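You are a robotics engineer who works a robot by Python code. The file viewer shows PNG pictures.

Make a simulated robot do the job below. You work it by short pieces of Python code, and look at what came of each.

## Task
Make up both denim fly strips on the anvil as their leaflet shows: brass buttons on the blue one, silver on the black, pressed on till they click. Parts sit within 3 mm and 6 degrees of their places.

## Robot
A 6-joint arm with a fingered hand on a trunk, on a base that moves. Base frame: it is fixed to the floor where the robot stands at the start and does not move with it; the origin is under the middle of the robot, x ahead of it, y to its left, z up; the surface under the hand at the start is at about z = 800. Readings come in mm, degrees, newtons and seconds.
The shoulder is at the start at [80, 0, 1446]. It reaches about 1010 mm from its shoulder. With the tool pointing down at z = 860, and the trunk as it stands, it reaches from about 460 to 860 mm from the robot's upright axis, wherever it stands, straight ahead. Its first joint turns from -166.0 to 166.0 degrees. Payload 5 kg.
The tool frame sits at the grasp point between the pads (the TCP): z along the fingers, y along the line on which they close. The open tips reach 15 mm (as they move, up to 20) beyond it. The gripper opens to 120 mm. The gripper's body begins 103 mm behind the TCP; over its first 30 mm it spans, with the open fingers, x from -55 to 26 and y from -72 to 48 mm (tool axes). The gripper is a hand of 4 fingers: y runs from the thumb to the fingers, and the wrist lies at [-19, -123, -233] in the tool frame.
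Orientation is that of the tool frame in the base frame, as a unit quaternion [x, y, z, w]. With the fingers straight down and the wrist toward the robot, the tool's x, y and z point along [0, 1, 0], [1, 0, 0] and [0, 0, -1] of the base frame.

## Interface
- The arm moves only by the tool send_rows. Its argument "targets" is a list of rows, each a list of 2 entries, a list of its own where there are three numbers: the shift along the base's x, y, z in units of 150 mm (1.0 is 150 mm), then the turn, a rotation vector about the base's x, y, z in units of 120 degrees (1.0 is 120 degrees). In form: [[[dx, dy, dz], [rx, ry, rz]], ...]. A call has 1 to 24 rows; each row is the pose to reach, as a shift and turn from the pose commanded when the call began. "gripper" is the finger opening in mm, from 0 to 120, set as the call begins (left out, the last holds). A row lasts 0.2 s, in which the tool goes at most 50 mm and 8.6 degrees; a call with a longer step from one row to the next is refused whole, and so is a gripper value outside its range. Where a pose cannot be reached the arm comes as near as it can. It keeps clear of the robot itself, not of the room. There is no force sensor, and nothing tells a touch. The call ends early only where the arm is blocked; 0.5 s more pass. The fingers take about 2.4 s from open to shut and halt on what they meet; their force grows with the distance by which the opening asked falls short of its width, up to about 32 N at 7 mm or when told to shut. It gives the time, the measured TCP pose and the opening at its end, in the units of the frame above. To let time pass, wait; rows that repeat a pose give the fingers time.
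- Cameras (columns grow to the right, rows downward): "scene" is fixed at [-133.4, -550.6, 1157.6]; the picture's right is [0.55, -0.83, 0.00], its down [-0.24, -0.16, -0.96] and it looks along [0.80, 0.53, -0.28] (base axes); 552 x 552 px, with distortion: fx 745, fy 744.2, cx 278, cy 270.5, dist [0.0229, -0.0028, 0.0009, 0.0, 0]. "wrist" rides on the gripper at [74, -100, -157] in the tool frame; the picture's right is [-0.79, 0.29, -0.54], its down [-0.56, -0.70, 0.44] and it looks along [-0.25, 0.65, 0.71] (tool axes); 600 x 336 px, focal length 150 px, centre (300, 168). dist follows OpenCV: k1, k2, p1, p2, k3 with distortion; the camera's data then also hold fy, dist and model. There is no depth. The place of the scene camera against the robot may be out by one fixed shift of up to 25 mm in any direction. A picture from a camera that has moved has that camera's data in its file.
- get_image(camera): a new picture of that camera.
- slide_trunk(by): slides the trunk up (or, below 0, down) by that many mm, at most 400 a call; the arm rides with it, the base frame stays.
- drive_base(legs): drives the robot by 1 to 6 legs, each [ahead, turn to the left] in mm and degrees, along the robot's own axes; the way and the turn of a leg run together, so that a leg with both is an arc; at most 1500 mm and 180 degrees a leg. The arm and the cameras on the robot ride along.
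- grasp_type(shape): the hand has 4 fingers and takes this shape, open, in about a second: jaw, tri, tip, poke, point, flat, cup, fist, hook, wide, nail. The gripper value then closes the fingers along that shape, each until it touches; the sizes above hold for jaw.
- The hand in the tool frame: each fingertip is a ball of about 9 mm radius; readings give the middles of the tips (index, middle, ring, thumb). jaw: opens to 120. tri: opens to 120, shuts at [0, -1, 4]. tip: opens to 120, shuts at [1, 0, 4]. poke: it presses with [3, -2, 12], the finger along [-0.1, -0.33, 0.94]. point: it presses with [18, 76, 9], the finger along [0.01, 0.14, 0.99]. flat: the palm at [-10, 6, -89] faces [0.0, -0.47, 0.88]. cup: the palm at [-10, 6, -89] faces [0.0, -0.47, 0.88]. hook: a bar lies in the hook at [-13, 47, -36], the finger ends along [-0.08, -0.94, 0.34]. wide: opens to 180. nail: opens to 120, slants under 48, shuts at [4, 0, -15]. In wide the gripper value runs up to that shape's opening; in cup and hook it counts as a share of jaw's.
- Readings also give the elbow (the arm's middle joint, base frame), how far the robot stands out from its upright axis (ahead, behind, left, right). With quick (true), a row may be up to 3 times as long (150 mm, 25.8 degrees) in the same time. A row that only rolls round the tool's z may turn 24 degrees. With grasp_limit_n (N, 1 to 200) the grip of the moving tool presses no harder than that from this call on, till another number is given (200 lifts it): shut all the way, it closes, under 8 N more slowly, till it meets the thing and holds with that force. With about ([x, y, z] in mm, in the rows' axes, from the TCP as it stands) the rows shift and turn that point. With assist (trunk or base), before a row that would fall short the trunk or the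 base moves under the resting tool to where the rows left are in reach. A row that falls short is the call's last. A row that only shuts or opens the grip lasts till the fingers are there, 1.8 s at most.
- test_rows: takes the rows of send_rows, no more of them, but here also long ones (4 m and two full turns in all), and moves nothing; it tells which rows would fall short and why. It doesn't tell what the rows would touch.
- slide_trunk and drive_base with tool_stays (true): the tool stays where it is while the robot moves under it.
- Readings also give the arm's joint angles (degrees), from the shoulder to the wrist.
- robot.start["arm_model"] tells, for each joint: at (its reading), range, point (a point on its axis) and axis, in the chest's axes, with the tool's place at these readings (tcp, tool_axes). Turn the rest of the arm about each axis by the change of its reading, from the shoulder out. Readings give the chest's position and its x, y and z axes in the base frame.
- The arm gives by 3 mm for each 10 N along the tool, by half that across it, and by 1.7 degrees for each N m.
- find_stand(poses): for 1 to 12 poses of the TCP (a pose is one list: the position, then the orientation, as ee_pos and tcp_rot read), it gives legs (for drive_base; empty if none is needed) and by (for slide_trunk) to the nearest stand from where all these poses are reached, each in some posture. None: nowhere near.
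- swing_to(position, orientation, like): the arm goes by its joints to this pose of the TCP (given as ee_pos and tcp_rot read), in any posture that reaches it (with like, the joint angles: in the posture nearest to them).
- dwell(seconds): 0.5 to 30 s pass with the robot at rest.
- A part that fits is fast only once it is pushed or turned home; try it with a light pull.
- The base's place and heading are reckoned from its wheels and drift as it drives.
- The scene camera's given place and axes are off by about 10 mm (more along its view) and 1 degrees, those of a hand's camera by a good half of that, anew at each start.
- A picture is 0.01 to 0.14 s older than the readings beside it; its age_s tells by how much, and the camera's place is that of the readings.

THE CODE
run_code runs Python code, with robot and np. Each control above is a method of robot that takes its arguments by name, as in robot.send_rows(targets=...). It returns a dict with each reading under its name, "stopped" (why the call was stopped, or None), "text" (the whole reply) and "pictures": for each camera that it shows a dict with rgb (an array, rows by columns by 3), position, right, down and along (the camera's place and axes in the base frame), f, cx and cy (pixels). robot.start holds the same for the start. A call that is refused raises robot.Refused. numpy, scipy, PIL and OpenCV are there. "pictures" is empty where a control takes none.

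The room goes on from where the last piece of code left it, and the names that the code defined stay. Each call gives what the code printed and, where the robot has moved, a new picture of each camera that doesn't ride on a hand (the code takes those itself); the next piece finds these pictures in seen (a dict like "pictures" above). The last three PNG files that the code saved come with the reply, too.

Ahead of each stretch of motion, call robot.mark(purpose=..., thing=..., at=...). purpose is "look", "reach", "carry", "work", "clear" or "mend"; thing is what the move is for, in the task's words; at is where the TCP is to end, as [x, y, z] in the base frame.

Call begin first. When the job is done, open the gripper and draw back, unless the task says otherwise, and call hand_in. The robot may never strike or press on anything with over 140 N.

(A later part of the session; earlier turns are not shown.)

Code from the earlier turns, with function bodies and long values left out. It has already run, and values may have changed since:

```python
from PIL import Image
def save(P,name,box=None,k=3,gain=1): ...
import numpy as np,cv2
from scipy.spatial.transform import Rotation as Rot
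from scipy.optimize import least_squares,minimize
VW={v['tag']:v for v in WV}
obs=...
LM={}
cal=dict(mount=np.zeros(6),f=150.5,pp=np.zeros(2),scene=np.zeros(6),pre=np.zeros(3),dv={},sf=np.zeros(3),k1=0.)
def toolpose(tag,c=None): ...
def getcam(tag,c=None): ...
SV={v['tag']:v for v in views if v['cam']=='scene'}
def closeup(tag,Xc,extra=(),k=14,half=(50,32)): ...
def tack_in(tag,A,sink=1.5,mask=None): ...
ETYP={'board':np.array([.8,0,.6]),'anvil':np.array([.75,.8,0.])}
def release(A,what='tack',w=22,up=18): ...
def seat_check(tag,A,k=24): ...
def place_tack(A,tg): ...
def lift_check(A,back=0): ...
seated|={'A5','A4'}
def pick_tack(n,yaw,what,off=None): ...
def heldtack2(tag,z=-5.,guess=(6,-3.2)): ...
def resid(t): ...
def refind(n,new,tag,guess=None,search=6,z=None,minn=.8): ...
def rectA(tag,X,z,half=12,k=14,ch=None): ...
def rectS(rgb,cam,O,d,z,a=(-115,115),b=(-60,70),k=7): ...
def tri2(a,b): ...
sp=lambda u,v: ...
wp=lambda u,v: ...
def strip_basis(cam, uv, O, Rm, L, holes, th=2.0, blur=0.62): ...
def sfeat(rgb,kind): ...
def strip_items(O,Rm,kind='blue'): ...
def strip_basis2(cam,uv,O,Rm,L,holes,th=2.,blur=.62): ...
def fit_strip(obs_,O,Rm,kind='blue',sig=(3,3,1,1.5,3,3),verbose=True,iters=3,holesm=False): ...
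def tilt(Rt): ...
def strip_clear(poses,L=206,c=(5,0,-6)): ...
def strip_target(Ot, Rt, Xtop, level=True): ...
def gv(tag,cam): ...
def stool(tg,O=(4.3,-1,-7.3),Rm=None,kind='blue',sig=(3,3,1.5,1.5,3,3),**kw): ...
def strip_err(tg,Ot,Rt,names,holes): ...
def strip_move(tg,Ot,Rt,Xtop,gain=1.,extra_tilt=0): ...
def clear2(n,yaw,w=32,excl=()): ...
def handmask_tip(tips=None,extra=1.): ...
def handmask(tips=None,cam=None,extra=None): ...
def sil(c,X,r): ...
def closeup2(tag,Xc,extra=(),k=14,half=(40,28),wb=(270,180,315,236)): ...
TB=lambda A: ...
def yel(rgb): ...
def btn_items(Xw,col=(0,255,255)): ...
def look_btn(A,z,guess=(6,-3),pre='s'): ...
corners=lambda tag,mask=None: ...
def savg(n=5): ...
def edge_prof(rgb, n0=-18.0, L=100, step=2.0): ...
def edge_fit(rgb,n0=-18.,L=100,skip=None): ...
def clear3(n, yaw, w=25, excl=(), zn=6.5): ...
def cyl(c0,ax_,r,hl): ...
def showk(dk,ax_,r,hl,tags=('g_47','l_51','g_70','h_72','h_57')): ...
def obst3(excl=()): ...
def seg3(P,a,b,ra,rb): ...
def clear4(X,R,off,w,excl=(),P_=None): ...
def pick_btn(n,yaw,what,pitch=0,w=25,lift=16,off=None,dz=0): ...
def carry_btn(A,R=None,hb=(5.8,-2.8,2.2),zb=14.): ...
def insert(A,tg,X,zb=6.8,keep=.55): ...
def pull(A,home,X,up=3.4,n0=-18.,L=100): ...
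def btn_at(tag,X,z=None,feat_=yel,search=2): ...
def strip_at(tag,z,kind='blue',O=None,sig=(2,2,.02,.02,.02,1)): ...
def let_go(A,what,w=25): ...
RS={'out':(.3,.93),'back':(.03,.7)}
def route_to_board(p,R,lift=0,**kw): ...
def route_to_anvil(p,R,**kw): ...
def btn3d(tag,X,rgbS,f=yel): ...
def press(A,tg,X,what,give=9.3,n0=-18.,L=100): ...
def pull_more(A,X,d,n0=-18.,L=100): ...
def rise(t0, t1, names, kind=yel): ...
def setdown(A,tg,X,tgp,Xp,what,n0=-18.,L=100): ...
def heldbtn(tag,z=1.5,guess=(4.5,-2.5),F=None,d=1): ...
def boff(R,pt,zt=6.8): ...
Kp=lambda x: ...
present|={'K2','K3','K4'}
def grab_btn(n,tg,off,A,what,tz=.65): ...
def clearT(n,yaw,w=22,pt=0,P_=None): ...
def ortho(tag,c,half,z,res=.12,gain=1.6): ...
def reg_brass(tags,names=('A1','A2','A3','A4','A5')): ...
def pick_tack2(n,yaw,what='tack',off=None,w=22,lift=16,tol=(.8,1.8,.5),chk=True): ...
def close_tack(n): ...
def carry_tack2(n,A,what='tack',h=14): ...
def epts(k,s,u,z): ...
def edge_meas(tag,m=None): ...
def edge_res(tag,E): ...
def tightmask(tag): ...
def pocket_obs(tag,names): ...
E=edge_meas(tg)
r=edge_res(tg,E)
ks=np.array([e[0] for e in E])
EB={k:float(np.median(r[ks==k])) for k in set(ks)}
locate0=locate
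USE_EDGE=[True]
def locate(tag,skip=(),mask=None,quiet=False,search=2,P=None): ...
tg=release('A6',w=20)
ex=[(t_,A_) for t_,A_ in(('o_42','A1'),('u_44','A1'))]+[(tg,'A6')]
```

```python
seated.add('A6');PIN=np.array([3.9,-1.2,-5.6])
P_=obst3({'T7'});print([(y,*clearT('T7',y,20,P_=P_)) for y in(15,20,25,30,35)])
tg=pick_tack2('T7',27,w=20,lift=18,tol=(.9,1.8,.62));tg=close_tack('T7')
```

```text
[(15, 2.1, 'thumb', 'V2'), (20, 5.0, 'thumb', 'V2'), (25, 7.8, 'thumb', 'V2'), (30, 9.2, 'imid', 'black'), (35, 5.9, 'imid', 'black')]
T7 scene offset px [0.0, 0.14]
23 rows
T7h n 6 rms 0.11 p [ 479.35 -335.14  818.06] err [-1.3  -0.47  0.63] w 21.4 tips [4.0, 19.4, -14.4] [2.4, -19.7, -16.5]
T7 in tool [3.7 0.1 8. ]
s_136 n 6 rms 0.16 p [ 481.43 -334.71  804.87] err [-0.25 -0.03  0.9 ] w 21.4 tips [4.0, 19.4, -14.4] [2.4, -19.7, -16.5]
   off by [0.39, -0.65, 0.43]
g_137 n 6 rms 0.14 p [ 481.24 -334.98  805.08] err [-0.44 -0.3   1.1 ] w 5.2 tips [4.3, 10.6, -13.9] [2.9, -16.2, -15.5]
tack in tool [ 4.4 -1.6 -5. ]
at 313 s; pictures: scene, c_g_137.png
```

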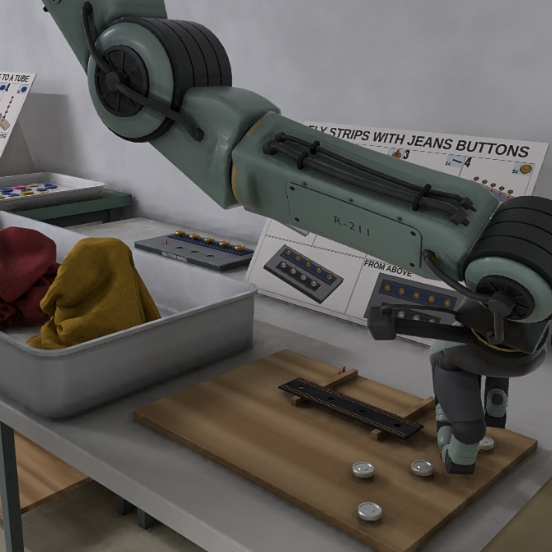

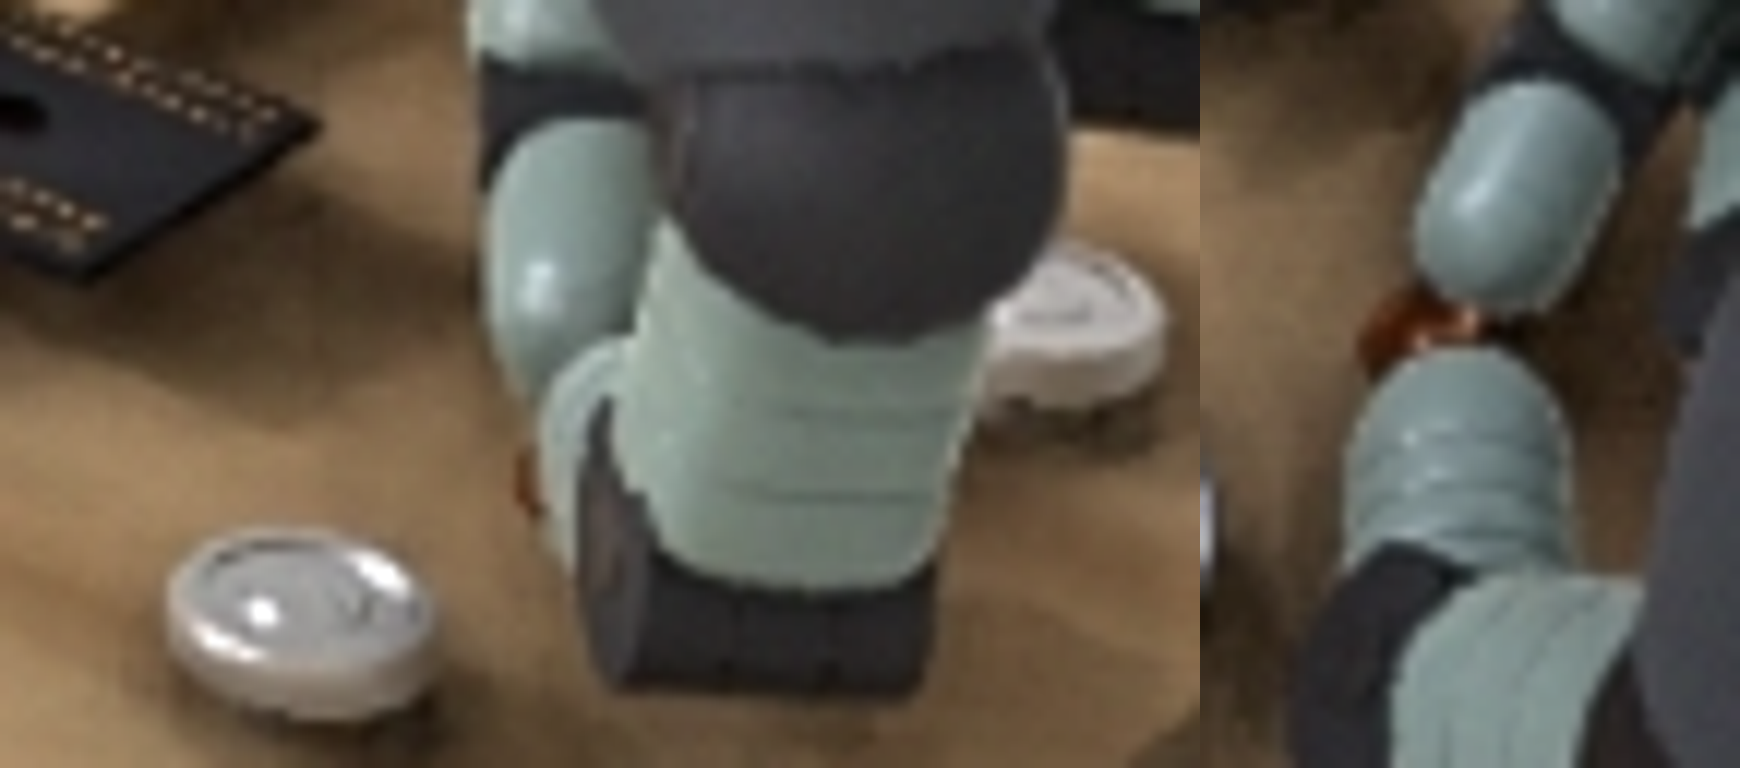

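```python
RS['back']=(0,.55)
tg=carry_tack2('T7','A7');print(tack_in(tg,'A6'),{k:v[:3] for k,v in pocket_obs(tg,['A7']).items()})
Image.fromarray(seat_check(tg,'A6',k=20)).save('b.png')
```

```text
lifted; width 5.2 [4.3, 10.6, -13.9] [2.9, -16.2, -15.5]
h_139 n 3 rms 0.07 p [909.59 368.42 823.24] err [ 0.43  0.45 -0.15] w 5.1 tips [4.3, 10.6, -13.9] [2.9, -16.2, -15.5]
[ 5.3 -3.5  8.4] ([5.06, -2.11, -5.0], 0.91) {'GA1': [0.0, 0.0], 'GA2': [0.12, 0.04], 'A6': [0.22, -0.25]}
(array([-0.3,  0.2,  0. ]), np.float64(0.98), np.float64(1.0)) {'A7': ([-0.08, 0.14], 0.92, 0.54)}
at 319 s; pictures: scene, c_l_138.png, c_h_139.png, b.png
```

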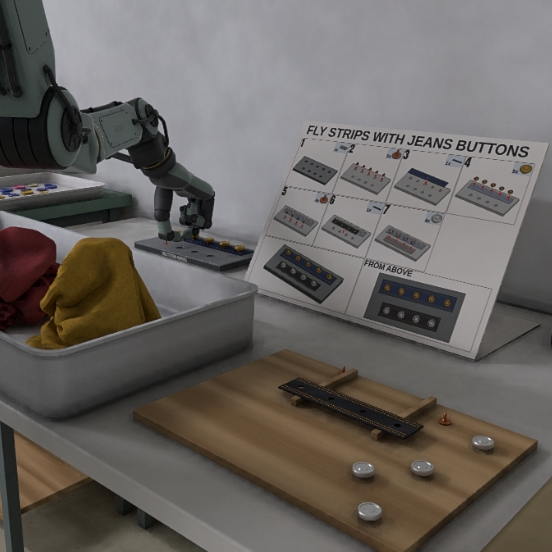

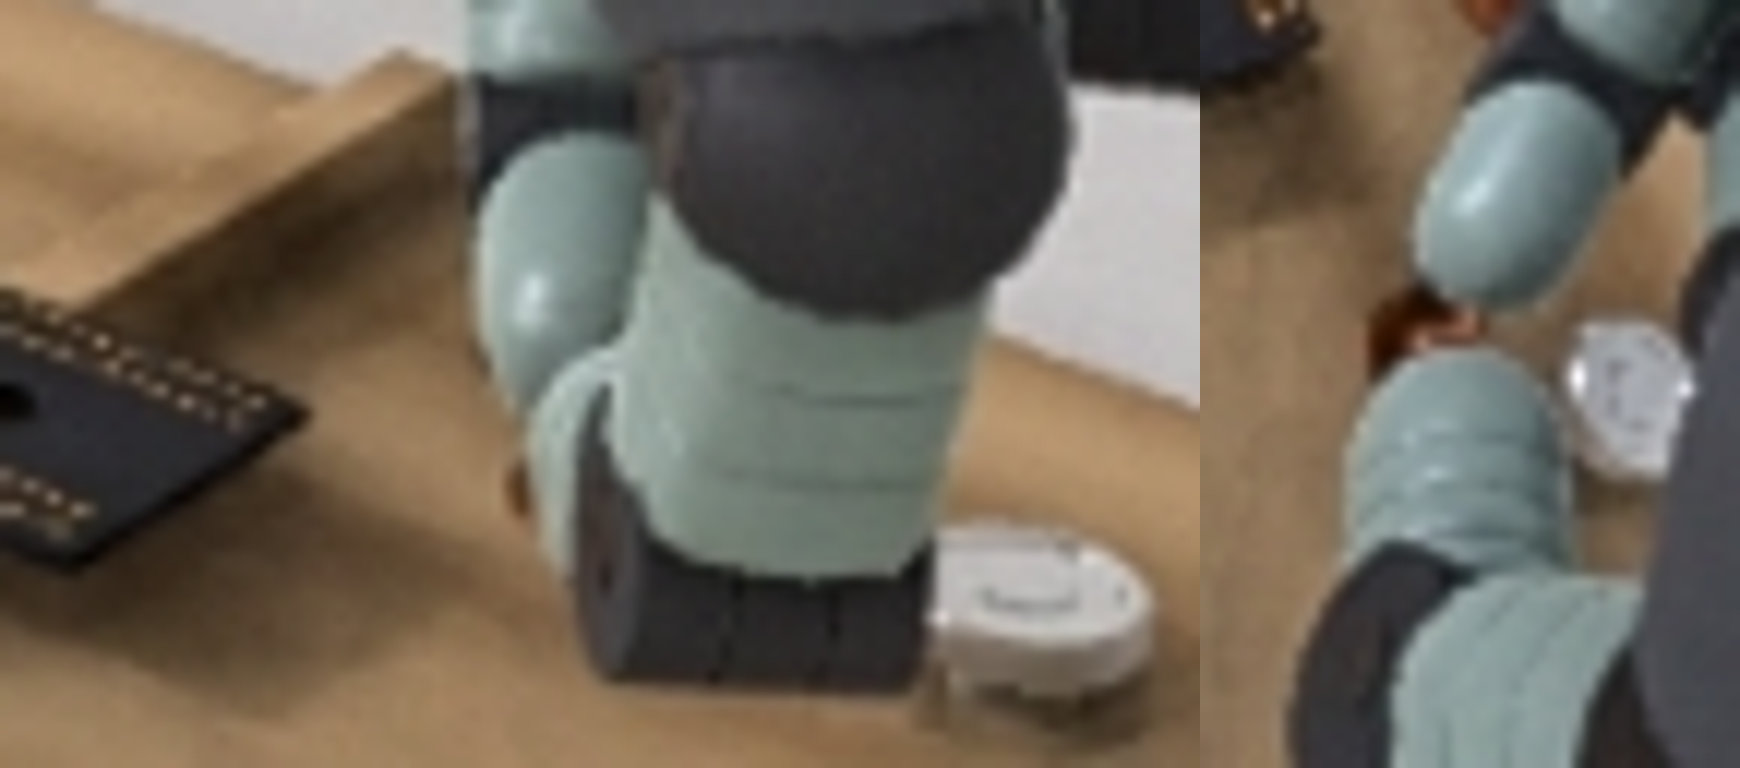

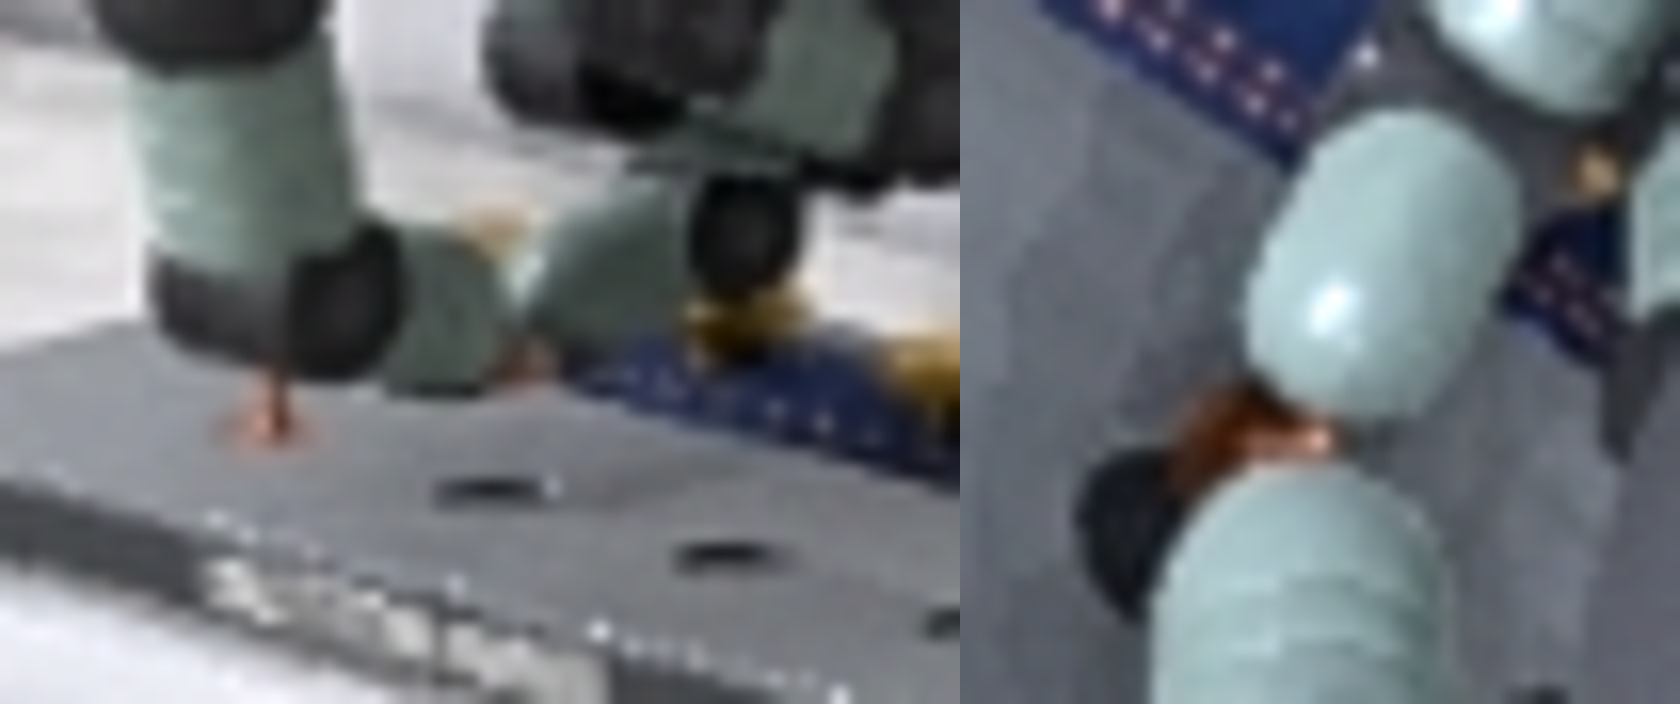

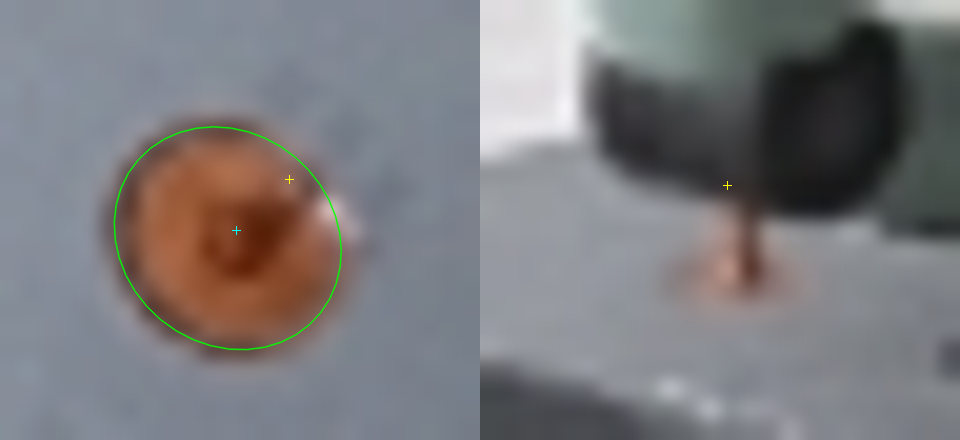

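```python
tg=place_tack('A7',tg)
```

```text
s_140 n 3 rms 0.07 p [908.08 369.03 810.37] err [-0.16  0.69 -0.55] w 5.1 tips [4.3, 10.6, -13.9] [2.9, -16.2, -15.5]
   off by [-0.23, 0.26, -0.92]
held [ 5.1 -2.1 -5. ] [ 5.3 -2.1 -5. ] off by [-0.37, 0.28, -0.92]
at 320 s; pictures: scene, c_s_140.png
```

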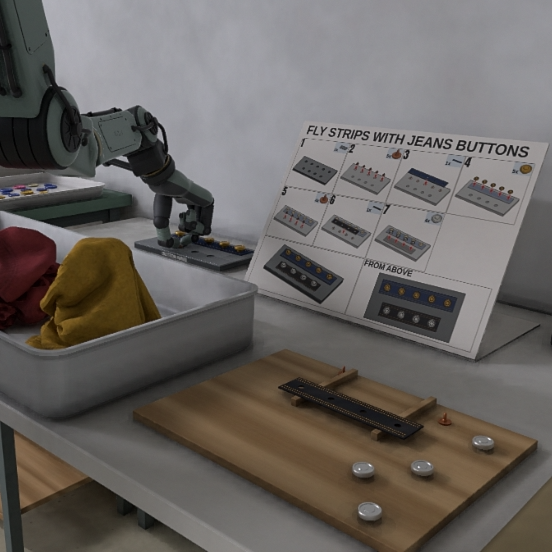

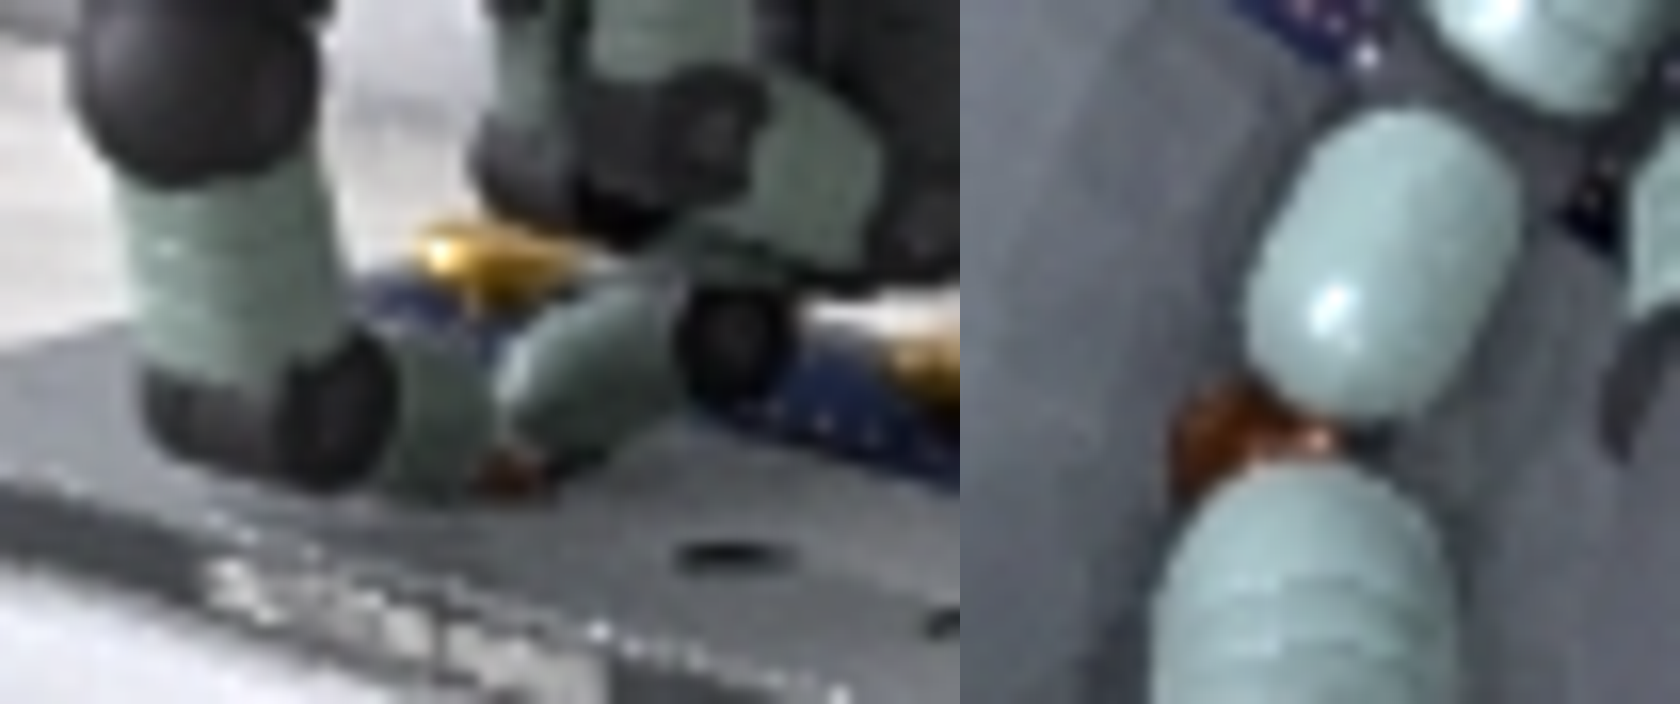

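```python
import inspect
tg=release('A7',w=20)
save(seat_check(tg,'A7'),'seat.png') if False else None
import PIL.Image as PI
PI.fromarray(seat_check(tg,'A7')).save('seat.png')
```

```text
after opening (array([-0.1,  0.7,  0. ]), np.float64(0.95), np.float64(0.86))
at 321 s; pictures: scene, c_o_141.png, seat.png
```

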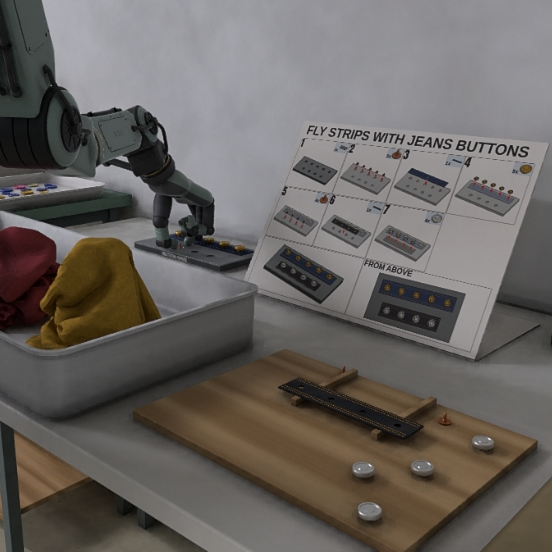

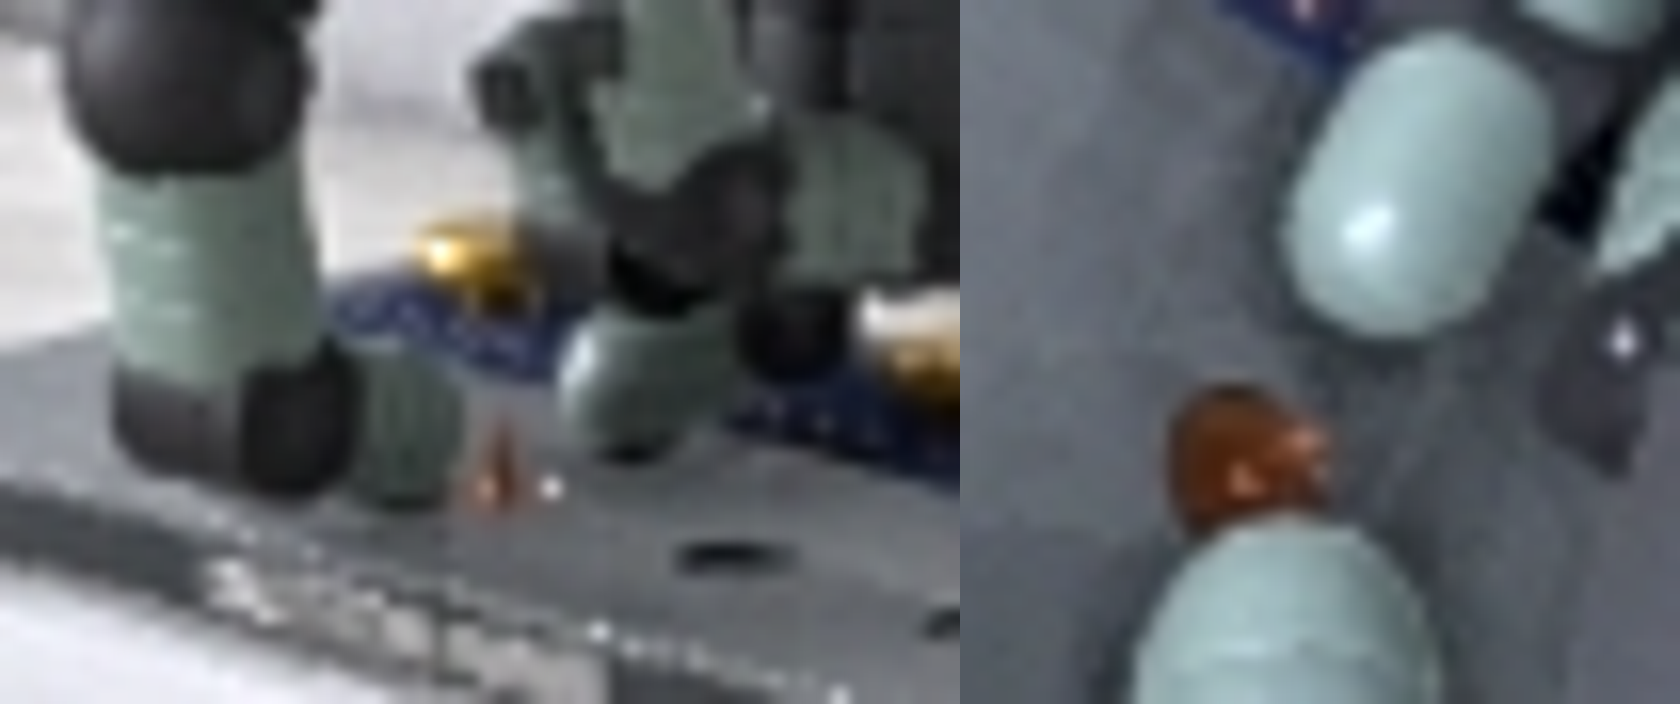

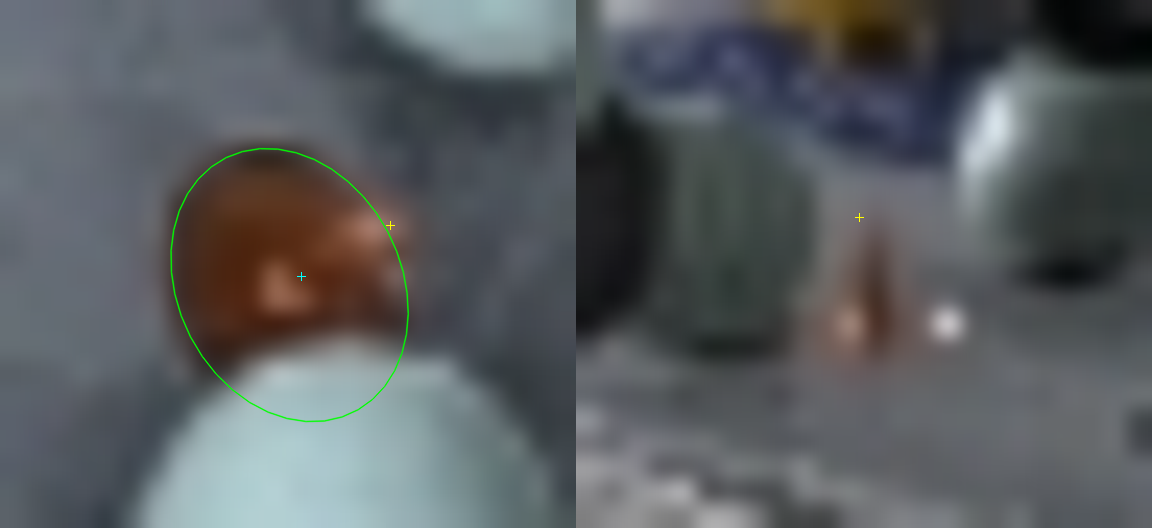

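```python
seated.add('A7')
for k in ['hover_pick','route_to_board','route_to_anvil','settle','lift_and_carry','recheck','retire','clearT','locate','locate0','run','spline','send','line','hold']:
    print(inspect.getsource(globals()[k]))
print(present,seated,RS,ETYP)
print({k:np.round(v,1).tolist() for k,v in LM.items()})
```

```text
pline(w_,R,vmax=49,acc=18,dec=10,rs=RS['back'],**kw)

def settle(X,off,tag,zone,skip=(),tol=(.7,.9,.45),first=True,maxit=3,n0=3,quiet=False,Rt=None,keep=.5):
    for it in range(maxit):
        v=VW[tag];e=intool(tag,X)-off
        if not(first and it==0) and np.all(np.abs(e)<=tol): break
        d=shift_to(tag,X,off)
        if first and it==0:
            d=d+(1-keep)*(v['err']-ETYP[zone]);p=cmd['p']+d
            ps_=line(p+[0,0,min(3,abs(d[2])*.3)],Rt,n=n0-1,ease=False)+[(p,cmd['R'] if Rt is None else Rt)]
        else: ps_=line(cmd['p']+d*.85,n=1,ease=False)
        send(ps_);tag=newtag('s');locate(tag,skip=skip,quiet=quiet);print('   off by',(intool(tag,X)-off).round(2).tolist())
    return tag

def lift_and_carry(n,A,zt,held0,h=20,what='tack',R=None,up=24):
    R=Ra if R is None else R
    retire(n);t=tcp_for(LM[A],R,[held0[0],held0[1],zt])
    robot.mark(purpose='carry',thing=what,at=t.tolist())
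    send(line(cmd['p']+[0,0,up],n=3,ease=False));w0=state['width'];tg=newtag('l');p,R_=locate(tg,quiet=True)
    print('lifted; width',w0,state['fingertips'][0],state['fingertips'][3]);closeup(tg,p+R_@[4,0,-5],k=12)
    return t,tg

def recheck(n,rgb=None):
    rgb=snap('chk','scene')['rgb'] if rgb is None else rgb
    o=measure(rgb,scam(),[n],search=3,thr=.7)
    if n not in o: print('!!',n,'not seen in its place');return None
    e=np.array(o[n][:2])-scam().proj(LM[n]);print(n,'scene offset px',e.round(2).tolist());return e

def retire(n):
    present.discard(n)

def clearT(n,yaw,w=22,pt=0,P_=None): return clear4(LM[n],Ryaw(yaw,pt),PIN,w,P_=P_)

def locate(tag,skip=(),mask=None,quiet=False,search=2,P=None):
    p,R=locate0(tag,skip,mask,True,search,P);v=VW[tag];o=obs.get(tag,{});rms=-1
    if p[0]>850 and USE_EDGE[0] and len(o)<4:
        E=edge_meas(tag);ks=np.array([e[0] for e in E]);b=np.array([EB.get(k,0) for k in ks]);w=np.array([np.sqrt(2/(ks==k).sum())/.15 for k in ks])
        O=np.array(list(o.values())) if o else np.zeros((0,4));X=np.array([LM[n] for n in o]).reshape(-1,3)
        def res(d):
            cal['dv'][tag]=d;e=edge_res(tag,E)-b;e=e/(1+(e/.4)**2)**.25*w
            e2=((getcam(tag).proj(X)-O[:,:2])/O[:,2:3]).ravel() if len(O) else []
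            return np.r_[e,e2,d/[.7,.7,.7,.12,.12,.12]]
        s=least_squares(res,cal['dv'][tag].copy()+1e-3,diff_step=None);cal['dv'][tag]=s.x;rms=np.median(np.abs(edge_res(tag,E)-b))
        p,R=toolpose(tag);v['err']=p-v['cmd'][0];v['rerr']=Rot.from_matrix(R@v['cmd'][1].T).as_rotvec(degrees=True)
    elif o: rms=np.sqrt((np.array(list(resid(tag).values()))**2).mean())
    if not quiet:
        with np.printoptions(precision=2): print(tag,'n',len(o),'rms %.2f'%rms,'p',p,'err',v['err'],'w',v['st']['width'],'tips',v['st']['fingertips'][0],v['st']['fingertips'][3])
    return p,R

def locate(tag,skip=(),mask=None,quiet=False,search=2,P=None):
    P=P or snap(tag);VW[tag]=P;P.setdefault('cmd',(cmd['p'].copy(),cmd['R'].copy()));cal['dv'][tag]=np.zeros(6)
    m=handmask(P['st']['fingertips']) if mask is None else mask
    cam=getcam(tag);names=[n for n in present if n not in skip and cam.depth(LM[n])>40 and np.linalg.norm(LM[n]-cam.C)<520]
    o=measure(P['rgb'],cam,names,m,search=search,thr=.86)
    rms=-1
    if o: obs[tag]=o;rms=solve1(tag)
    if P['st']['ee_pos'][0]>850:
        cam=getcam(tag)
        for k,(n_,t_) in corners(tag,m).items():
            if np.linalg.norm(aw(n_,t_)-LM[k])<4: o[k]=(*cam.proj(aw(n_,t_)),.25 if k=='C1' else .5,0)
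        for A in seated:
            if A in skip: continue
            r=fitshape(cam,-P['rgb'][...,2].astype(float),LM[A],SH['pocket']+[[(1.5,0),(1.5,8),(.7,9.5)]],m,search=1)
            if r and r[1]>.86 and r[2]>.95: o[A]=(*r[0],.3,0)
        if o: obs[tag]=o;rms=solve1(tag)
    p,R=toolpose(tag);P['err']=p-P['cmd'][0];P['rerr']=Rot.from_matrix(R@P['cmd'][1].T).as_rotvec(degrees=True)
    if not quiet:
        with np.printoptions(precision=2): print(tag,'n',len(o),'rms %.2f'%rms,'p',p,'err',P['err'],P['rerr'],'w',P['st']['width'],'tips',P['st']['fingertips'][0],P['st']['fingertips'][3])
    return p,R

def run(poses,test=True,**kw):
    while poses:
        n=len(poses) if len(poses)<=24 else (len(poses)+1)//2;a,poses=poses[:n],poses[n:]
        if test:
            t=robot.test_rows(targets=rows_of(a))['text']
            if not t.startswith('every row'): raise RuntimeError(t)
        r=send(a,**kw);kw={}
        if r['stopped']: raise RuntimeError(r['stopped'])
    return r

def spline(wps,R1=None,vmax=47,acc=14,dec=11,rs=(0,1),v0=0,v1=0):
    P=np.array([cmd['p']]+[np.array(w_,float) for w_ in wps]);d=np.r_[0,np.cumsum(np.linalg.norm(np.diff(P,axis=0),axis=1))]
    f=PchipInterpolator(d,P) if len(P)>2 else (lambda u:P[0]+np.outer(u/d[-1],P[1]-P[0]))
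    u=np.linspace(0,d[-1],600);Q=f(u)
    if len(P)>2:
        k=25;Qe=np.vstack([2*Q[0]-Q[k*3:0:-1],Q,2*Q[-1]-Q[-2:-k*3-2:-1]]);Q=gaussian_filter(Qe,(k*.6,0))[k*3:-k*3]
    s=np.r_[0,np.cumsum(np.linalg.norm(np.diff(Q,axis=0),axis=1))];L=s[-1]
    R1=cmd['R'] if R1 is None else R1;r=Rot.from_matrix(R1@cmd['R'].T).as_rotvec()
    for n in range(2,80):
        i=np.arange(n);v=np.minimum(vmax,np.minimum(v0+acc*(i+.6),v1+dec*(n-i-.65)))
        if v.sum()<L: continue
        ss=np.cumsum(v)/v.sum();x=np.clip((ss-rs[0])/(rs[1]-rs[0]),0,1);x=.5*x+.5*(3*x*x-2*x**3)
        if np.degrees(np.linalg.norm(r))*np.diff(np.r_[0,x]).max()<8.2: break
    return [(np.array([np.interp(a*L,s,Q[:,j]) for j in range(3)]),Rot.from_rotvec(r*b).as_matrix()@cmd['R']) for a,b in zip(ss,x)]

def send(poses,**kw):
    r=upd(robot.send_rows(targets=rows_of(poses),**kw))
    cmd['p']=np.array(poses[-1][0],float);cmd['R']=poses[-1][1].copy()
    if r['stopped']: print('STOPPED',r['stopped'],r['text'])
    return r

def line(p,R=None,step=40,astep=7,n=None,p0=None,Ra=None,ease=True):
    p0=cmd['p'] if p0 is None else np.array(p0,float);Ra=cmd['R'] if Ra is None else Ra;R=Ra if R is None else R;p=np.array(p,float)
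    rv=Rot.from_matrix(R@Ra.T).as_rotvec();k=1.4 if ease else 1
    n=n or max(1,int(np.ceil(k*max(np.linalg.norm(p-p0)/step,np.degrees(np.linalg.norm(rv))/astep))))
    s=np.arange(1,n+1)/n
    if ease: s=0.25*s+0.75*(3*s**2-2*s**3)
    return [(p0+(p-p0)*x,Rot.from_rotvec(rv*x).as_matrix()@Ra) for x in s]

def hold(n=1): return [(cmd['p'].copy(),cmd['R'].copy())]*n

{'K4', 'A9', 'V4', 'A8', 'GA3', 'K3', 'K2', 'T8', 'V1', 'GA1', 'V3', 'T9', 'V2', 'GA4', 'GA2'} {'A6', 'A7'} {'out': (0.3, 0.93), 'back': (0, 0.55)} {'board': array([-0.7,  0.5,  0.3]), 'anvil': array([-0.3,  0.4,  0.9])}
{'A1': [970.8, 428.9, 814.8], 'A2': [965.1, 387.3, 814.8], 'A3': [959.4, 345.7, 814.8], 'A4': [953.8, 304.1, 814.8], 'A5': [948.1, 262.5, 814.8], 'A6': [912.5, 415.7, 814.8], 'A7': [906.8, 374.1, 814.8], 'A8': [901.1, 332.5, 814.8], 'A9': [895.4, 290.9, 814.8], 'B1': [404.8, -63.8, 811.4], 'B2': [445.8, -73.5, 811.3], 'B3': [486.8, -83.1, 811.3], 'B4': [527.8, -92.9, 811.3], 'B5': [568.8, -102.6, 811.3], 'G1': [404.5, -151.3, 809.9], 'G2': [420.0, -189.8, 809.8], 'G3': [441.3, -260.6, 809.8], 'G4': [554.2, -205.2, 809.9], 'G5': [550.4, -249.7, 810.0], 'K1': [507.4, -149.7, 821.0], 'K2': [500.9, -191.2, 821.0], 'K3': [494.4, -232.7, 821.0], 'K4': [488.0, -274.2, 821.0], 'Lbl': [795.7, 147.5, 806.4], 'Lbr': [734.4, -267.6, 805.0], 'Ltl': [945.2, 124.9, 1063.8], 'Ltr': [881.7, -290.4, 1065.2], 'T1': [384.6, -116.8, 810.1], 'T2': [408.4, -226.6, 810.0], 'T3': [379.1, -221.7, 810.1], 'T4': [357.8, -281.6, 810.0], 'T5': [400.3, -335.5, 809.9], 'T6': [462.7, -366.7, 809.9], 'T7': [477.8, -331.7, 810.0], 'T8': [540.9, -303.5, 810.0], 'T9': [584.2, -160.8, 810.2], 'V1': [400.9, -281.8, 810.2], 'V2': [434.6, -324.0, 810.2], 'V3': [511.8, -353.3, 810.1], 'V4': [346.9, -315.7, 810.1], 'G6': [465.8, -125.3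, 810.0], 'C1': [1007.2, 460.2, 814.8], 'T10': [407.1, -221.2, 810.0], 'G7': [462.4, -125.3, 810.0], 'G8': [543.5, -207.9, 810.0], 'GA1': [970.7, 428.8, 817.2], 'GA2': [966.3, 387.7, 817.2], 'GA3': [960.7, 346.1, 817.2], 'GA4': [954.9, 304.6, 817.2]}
at 321 s; pictures: none, as the robot has not moved
```

```python
for y in [-10,0,6,12,18,25]: print(y,clearT('T8',y,w=20,P_=obst3({'T8'})))
```

```text
-10 (-5.6, 'thumb', 'black')
0 (0.5, 'thumb', 'black')
6 (4.2, 'thumb', 'black')
12 (6.4, 'index', 'railR')
18 (2.8, 'index', 'railR')
25 (-1.3, 'index', 'railR')
at 321 s; pictures: none, as the robot has not moved
```

```python
tg=pick_tack2('T8',12,w=20,lift=18,tol=(.9,1.8,.62))
closeup(tg,LM['T8'],k=12)
```

```text
T8 scene offset px [-0.03, 0.07]
21 rows
T8h n 4 rms 0.06 p [ 541.72 -308.61  818.07] err [-1.18 -1.56  0.62] w 19.5 tips [3.5, 19.9, -13.6] [2.9, -21.4, -15.7]
T8 in tool [5.2 0.2 8. ]
s_142 n 4 rms 0.09 p [ 543.48 -308.28  805.11] err [-0.34 -1.74  1.12] w 19.5 tips [3.5, 19.9, -13.6] [2.9, -21.4, -15.7]
   off by [1.3, -0.33, 0.65]
s_143 n 4 rms 0.08 p [ 542.33 -306.83  804.49] err [-1.   -1.32  1.05] w 20.1 tips [3.5, 19.9, -13.6] [2.9, -21.4, -15.7]
   off by [-0.35, 0.51, 0.03]
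at 328 s; pictures: scene, c_s_143.png
```

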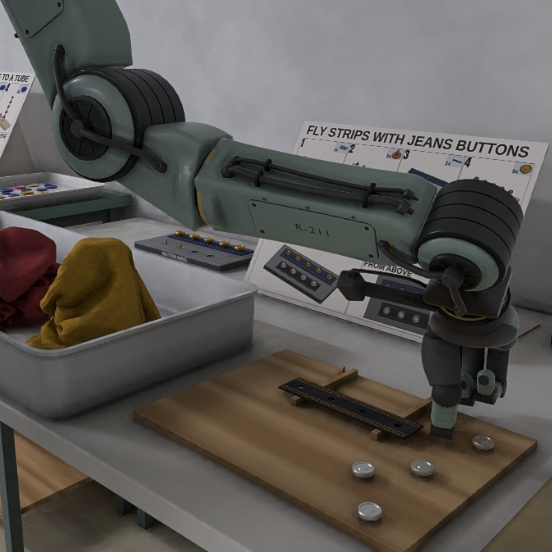

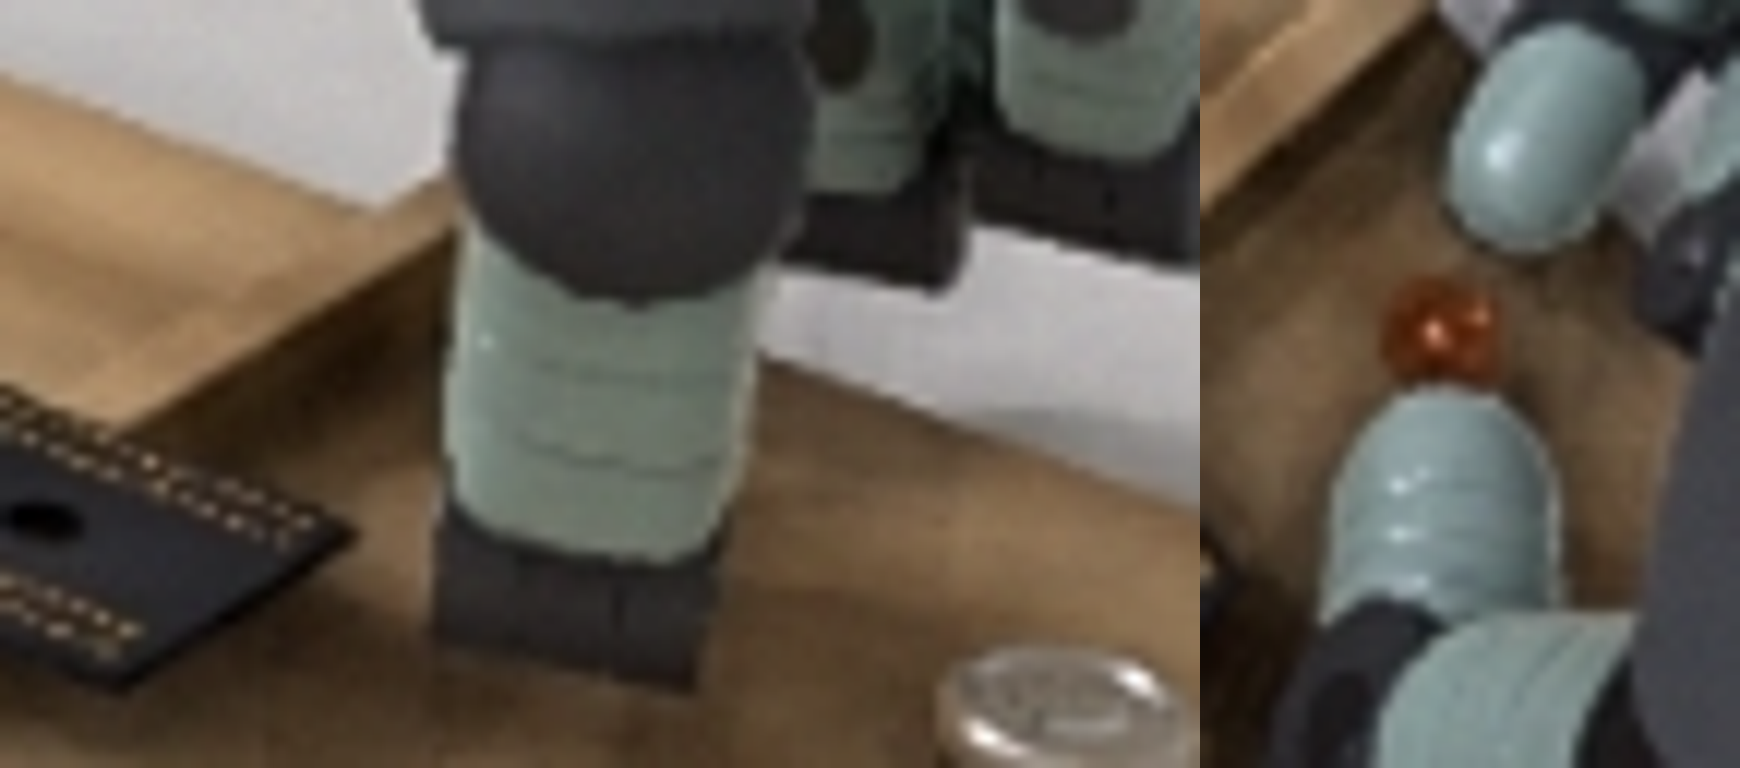

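```python
tg=close_tack('T8')
```

```text
g_144 n 4 rms 0.07 p [ 542.16 -306.8   804.54] err [-1.16 -1.29  1.1 ] w 5.0 tips [4.6, 10.6, -13.9] [2.9, -15.8, -16.4]
tack in tool [ 3.5 -0.5 -5.5]
at 329 s; pictures: scene, c_g_144.png
```

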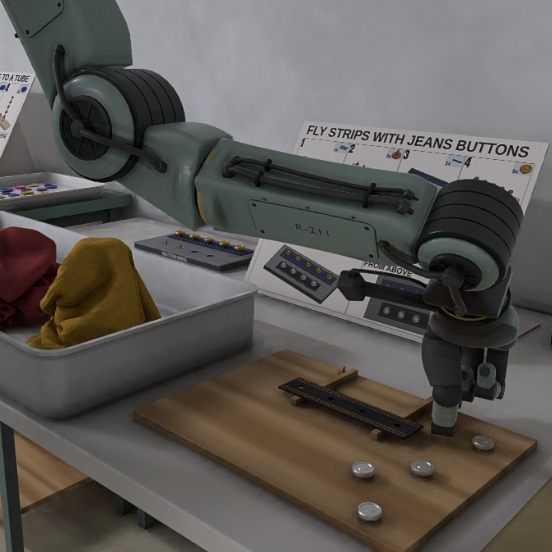

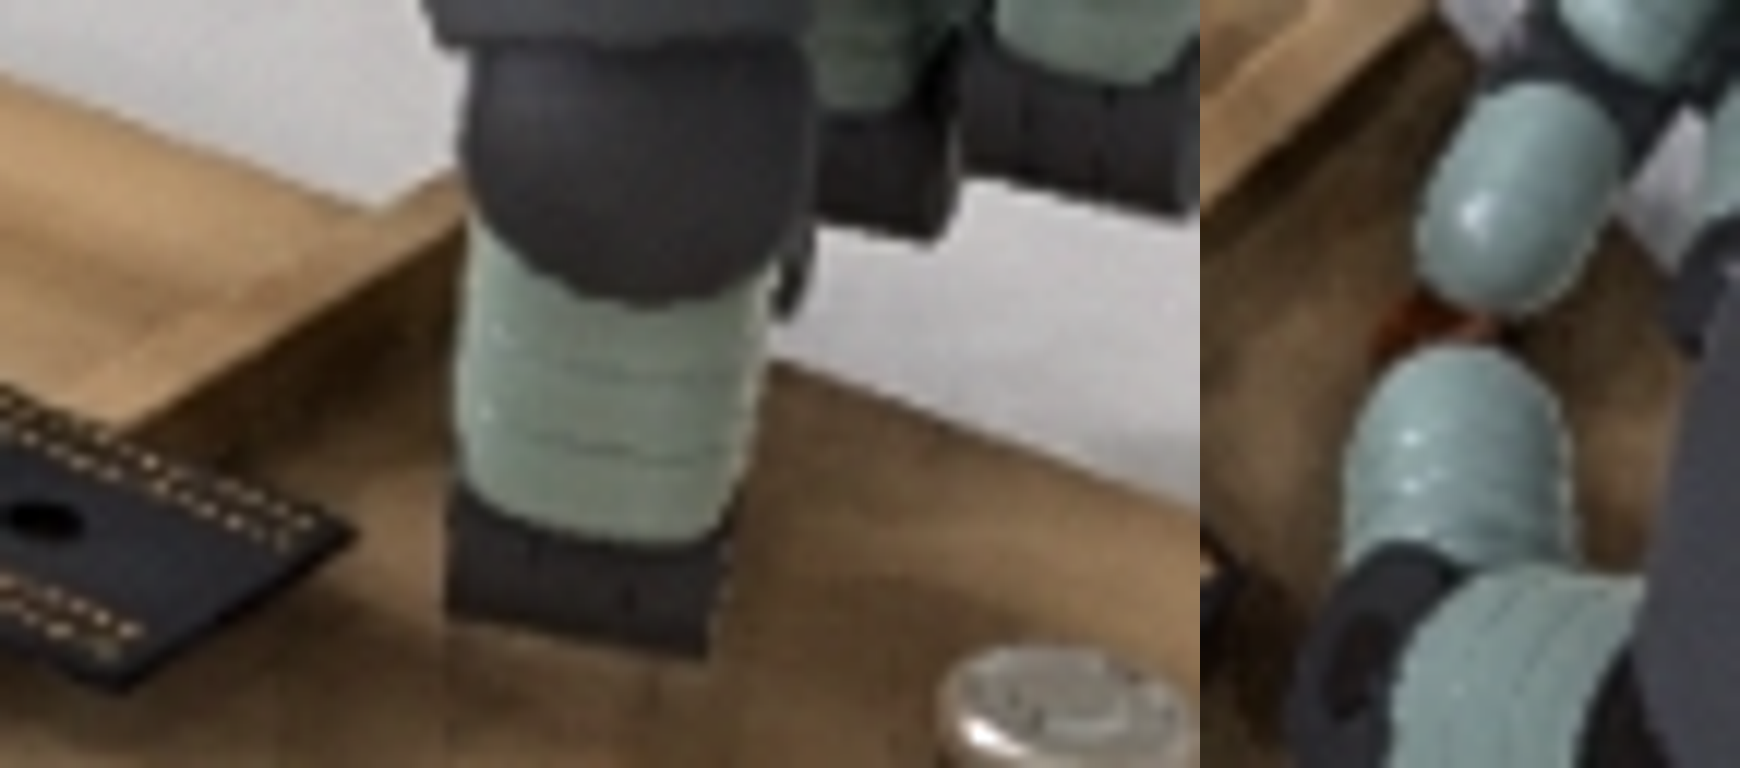

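```python
tg=carry_tack2('T8','A8')
```

```text
lifted; width 5.0 [4.6, 10.6, -13.9] [2.9, -15.8, -16.4]
h_146 n 5 rms 0.07 p [902.77 327.61 825.21] err [-0.69  1.26  1.83] w 5.3 tips [5.6, 9.8, -15.7] [2.9, -15.8, -16.4]
[ 4.6 -2.3 10.4] ([4.12, -2.06, -5.0], 0.89) {'GA3': [0.01, -0.05], 'GA1': [-0.05, 0.08], 'GA2': [-0.03, 0.07], 'A6': [0.1, -0.11], 'A7': [0.04, -0.05]}
at 335 s; pictures: scene, c_l_145.png, c_h_146.png
```

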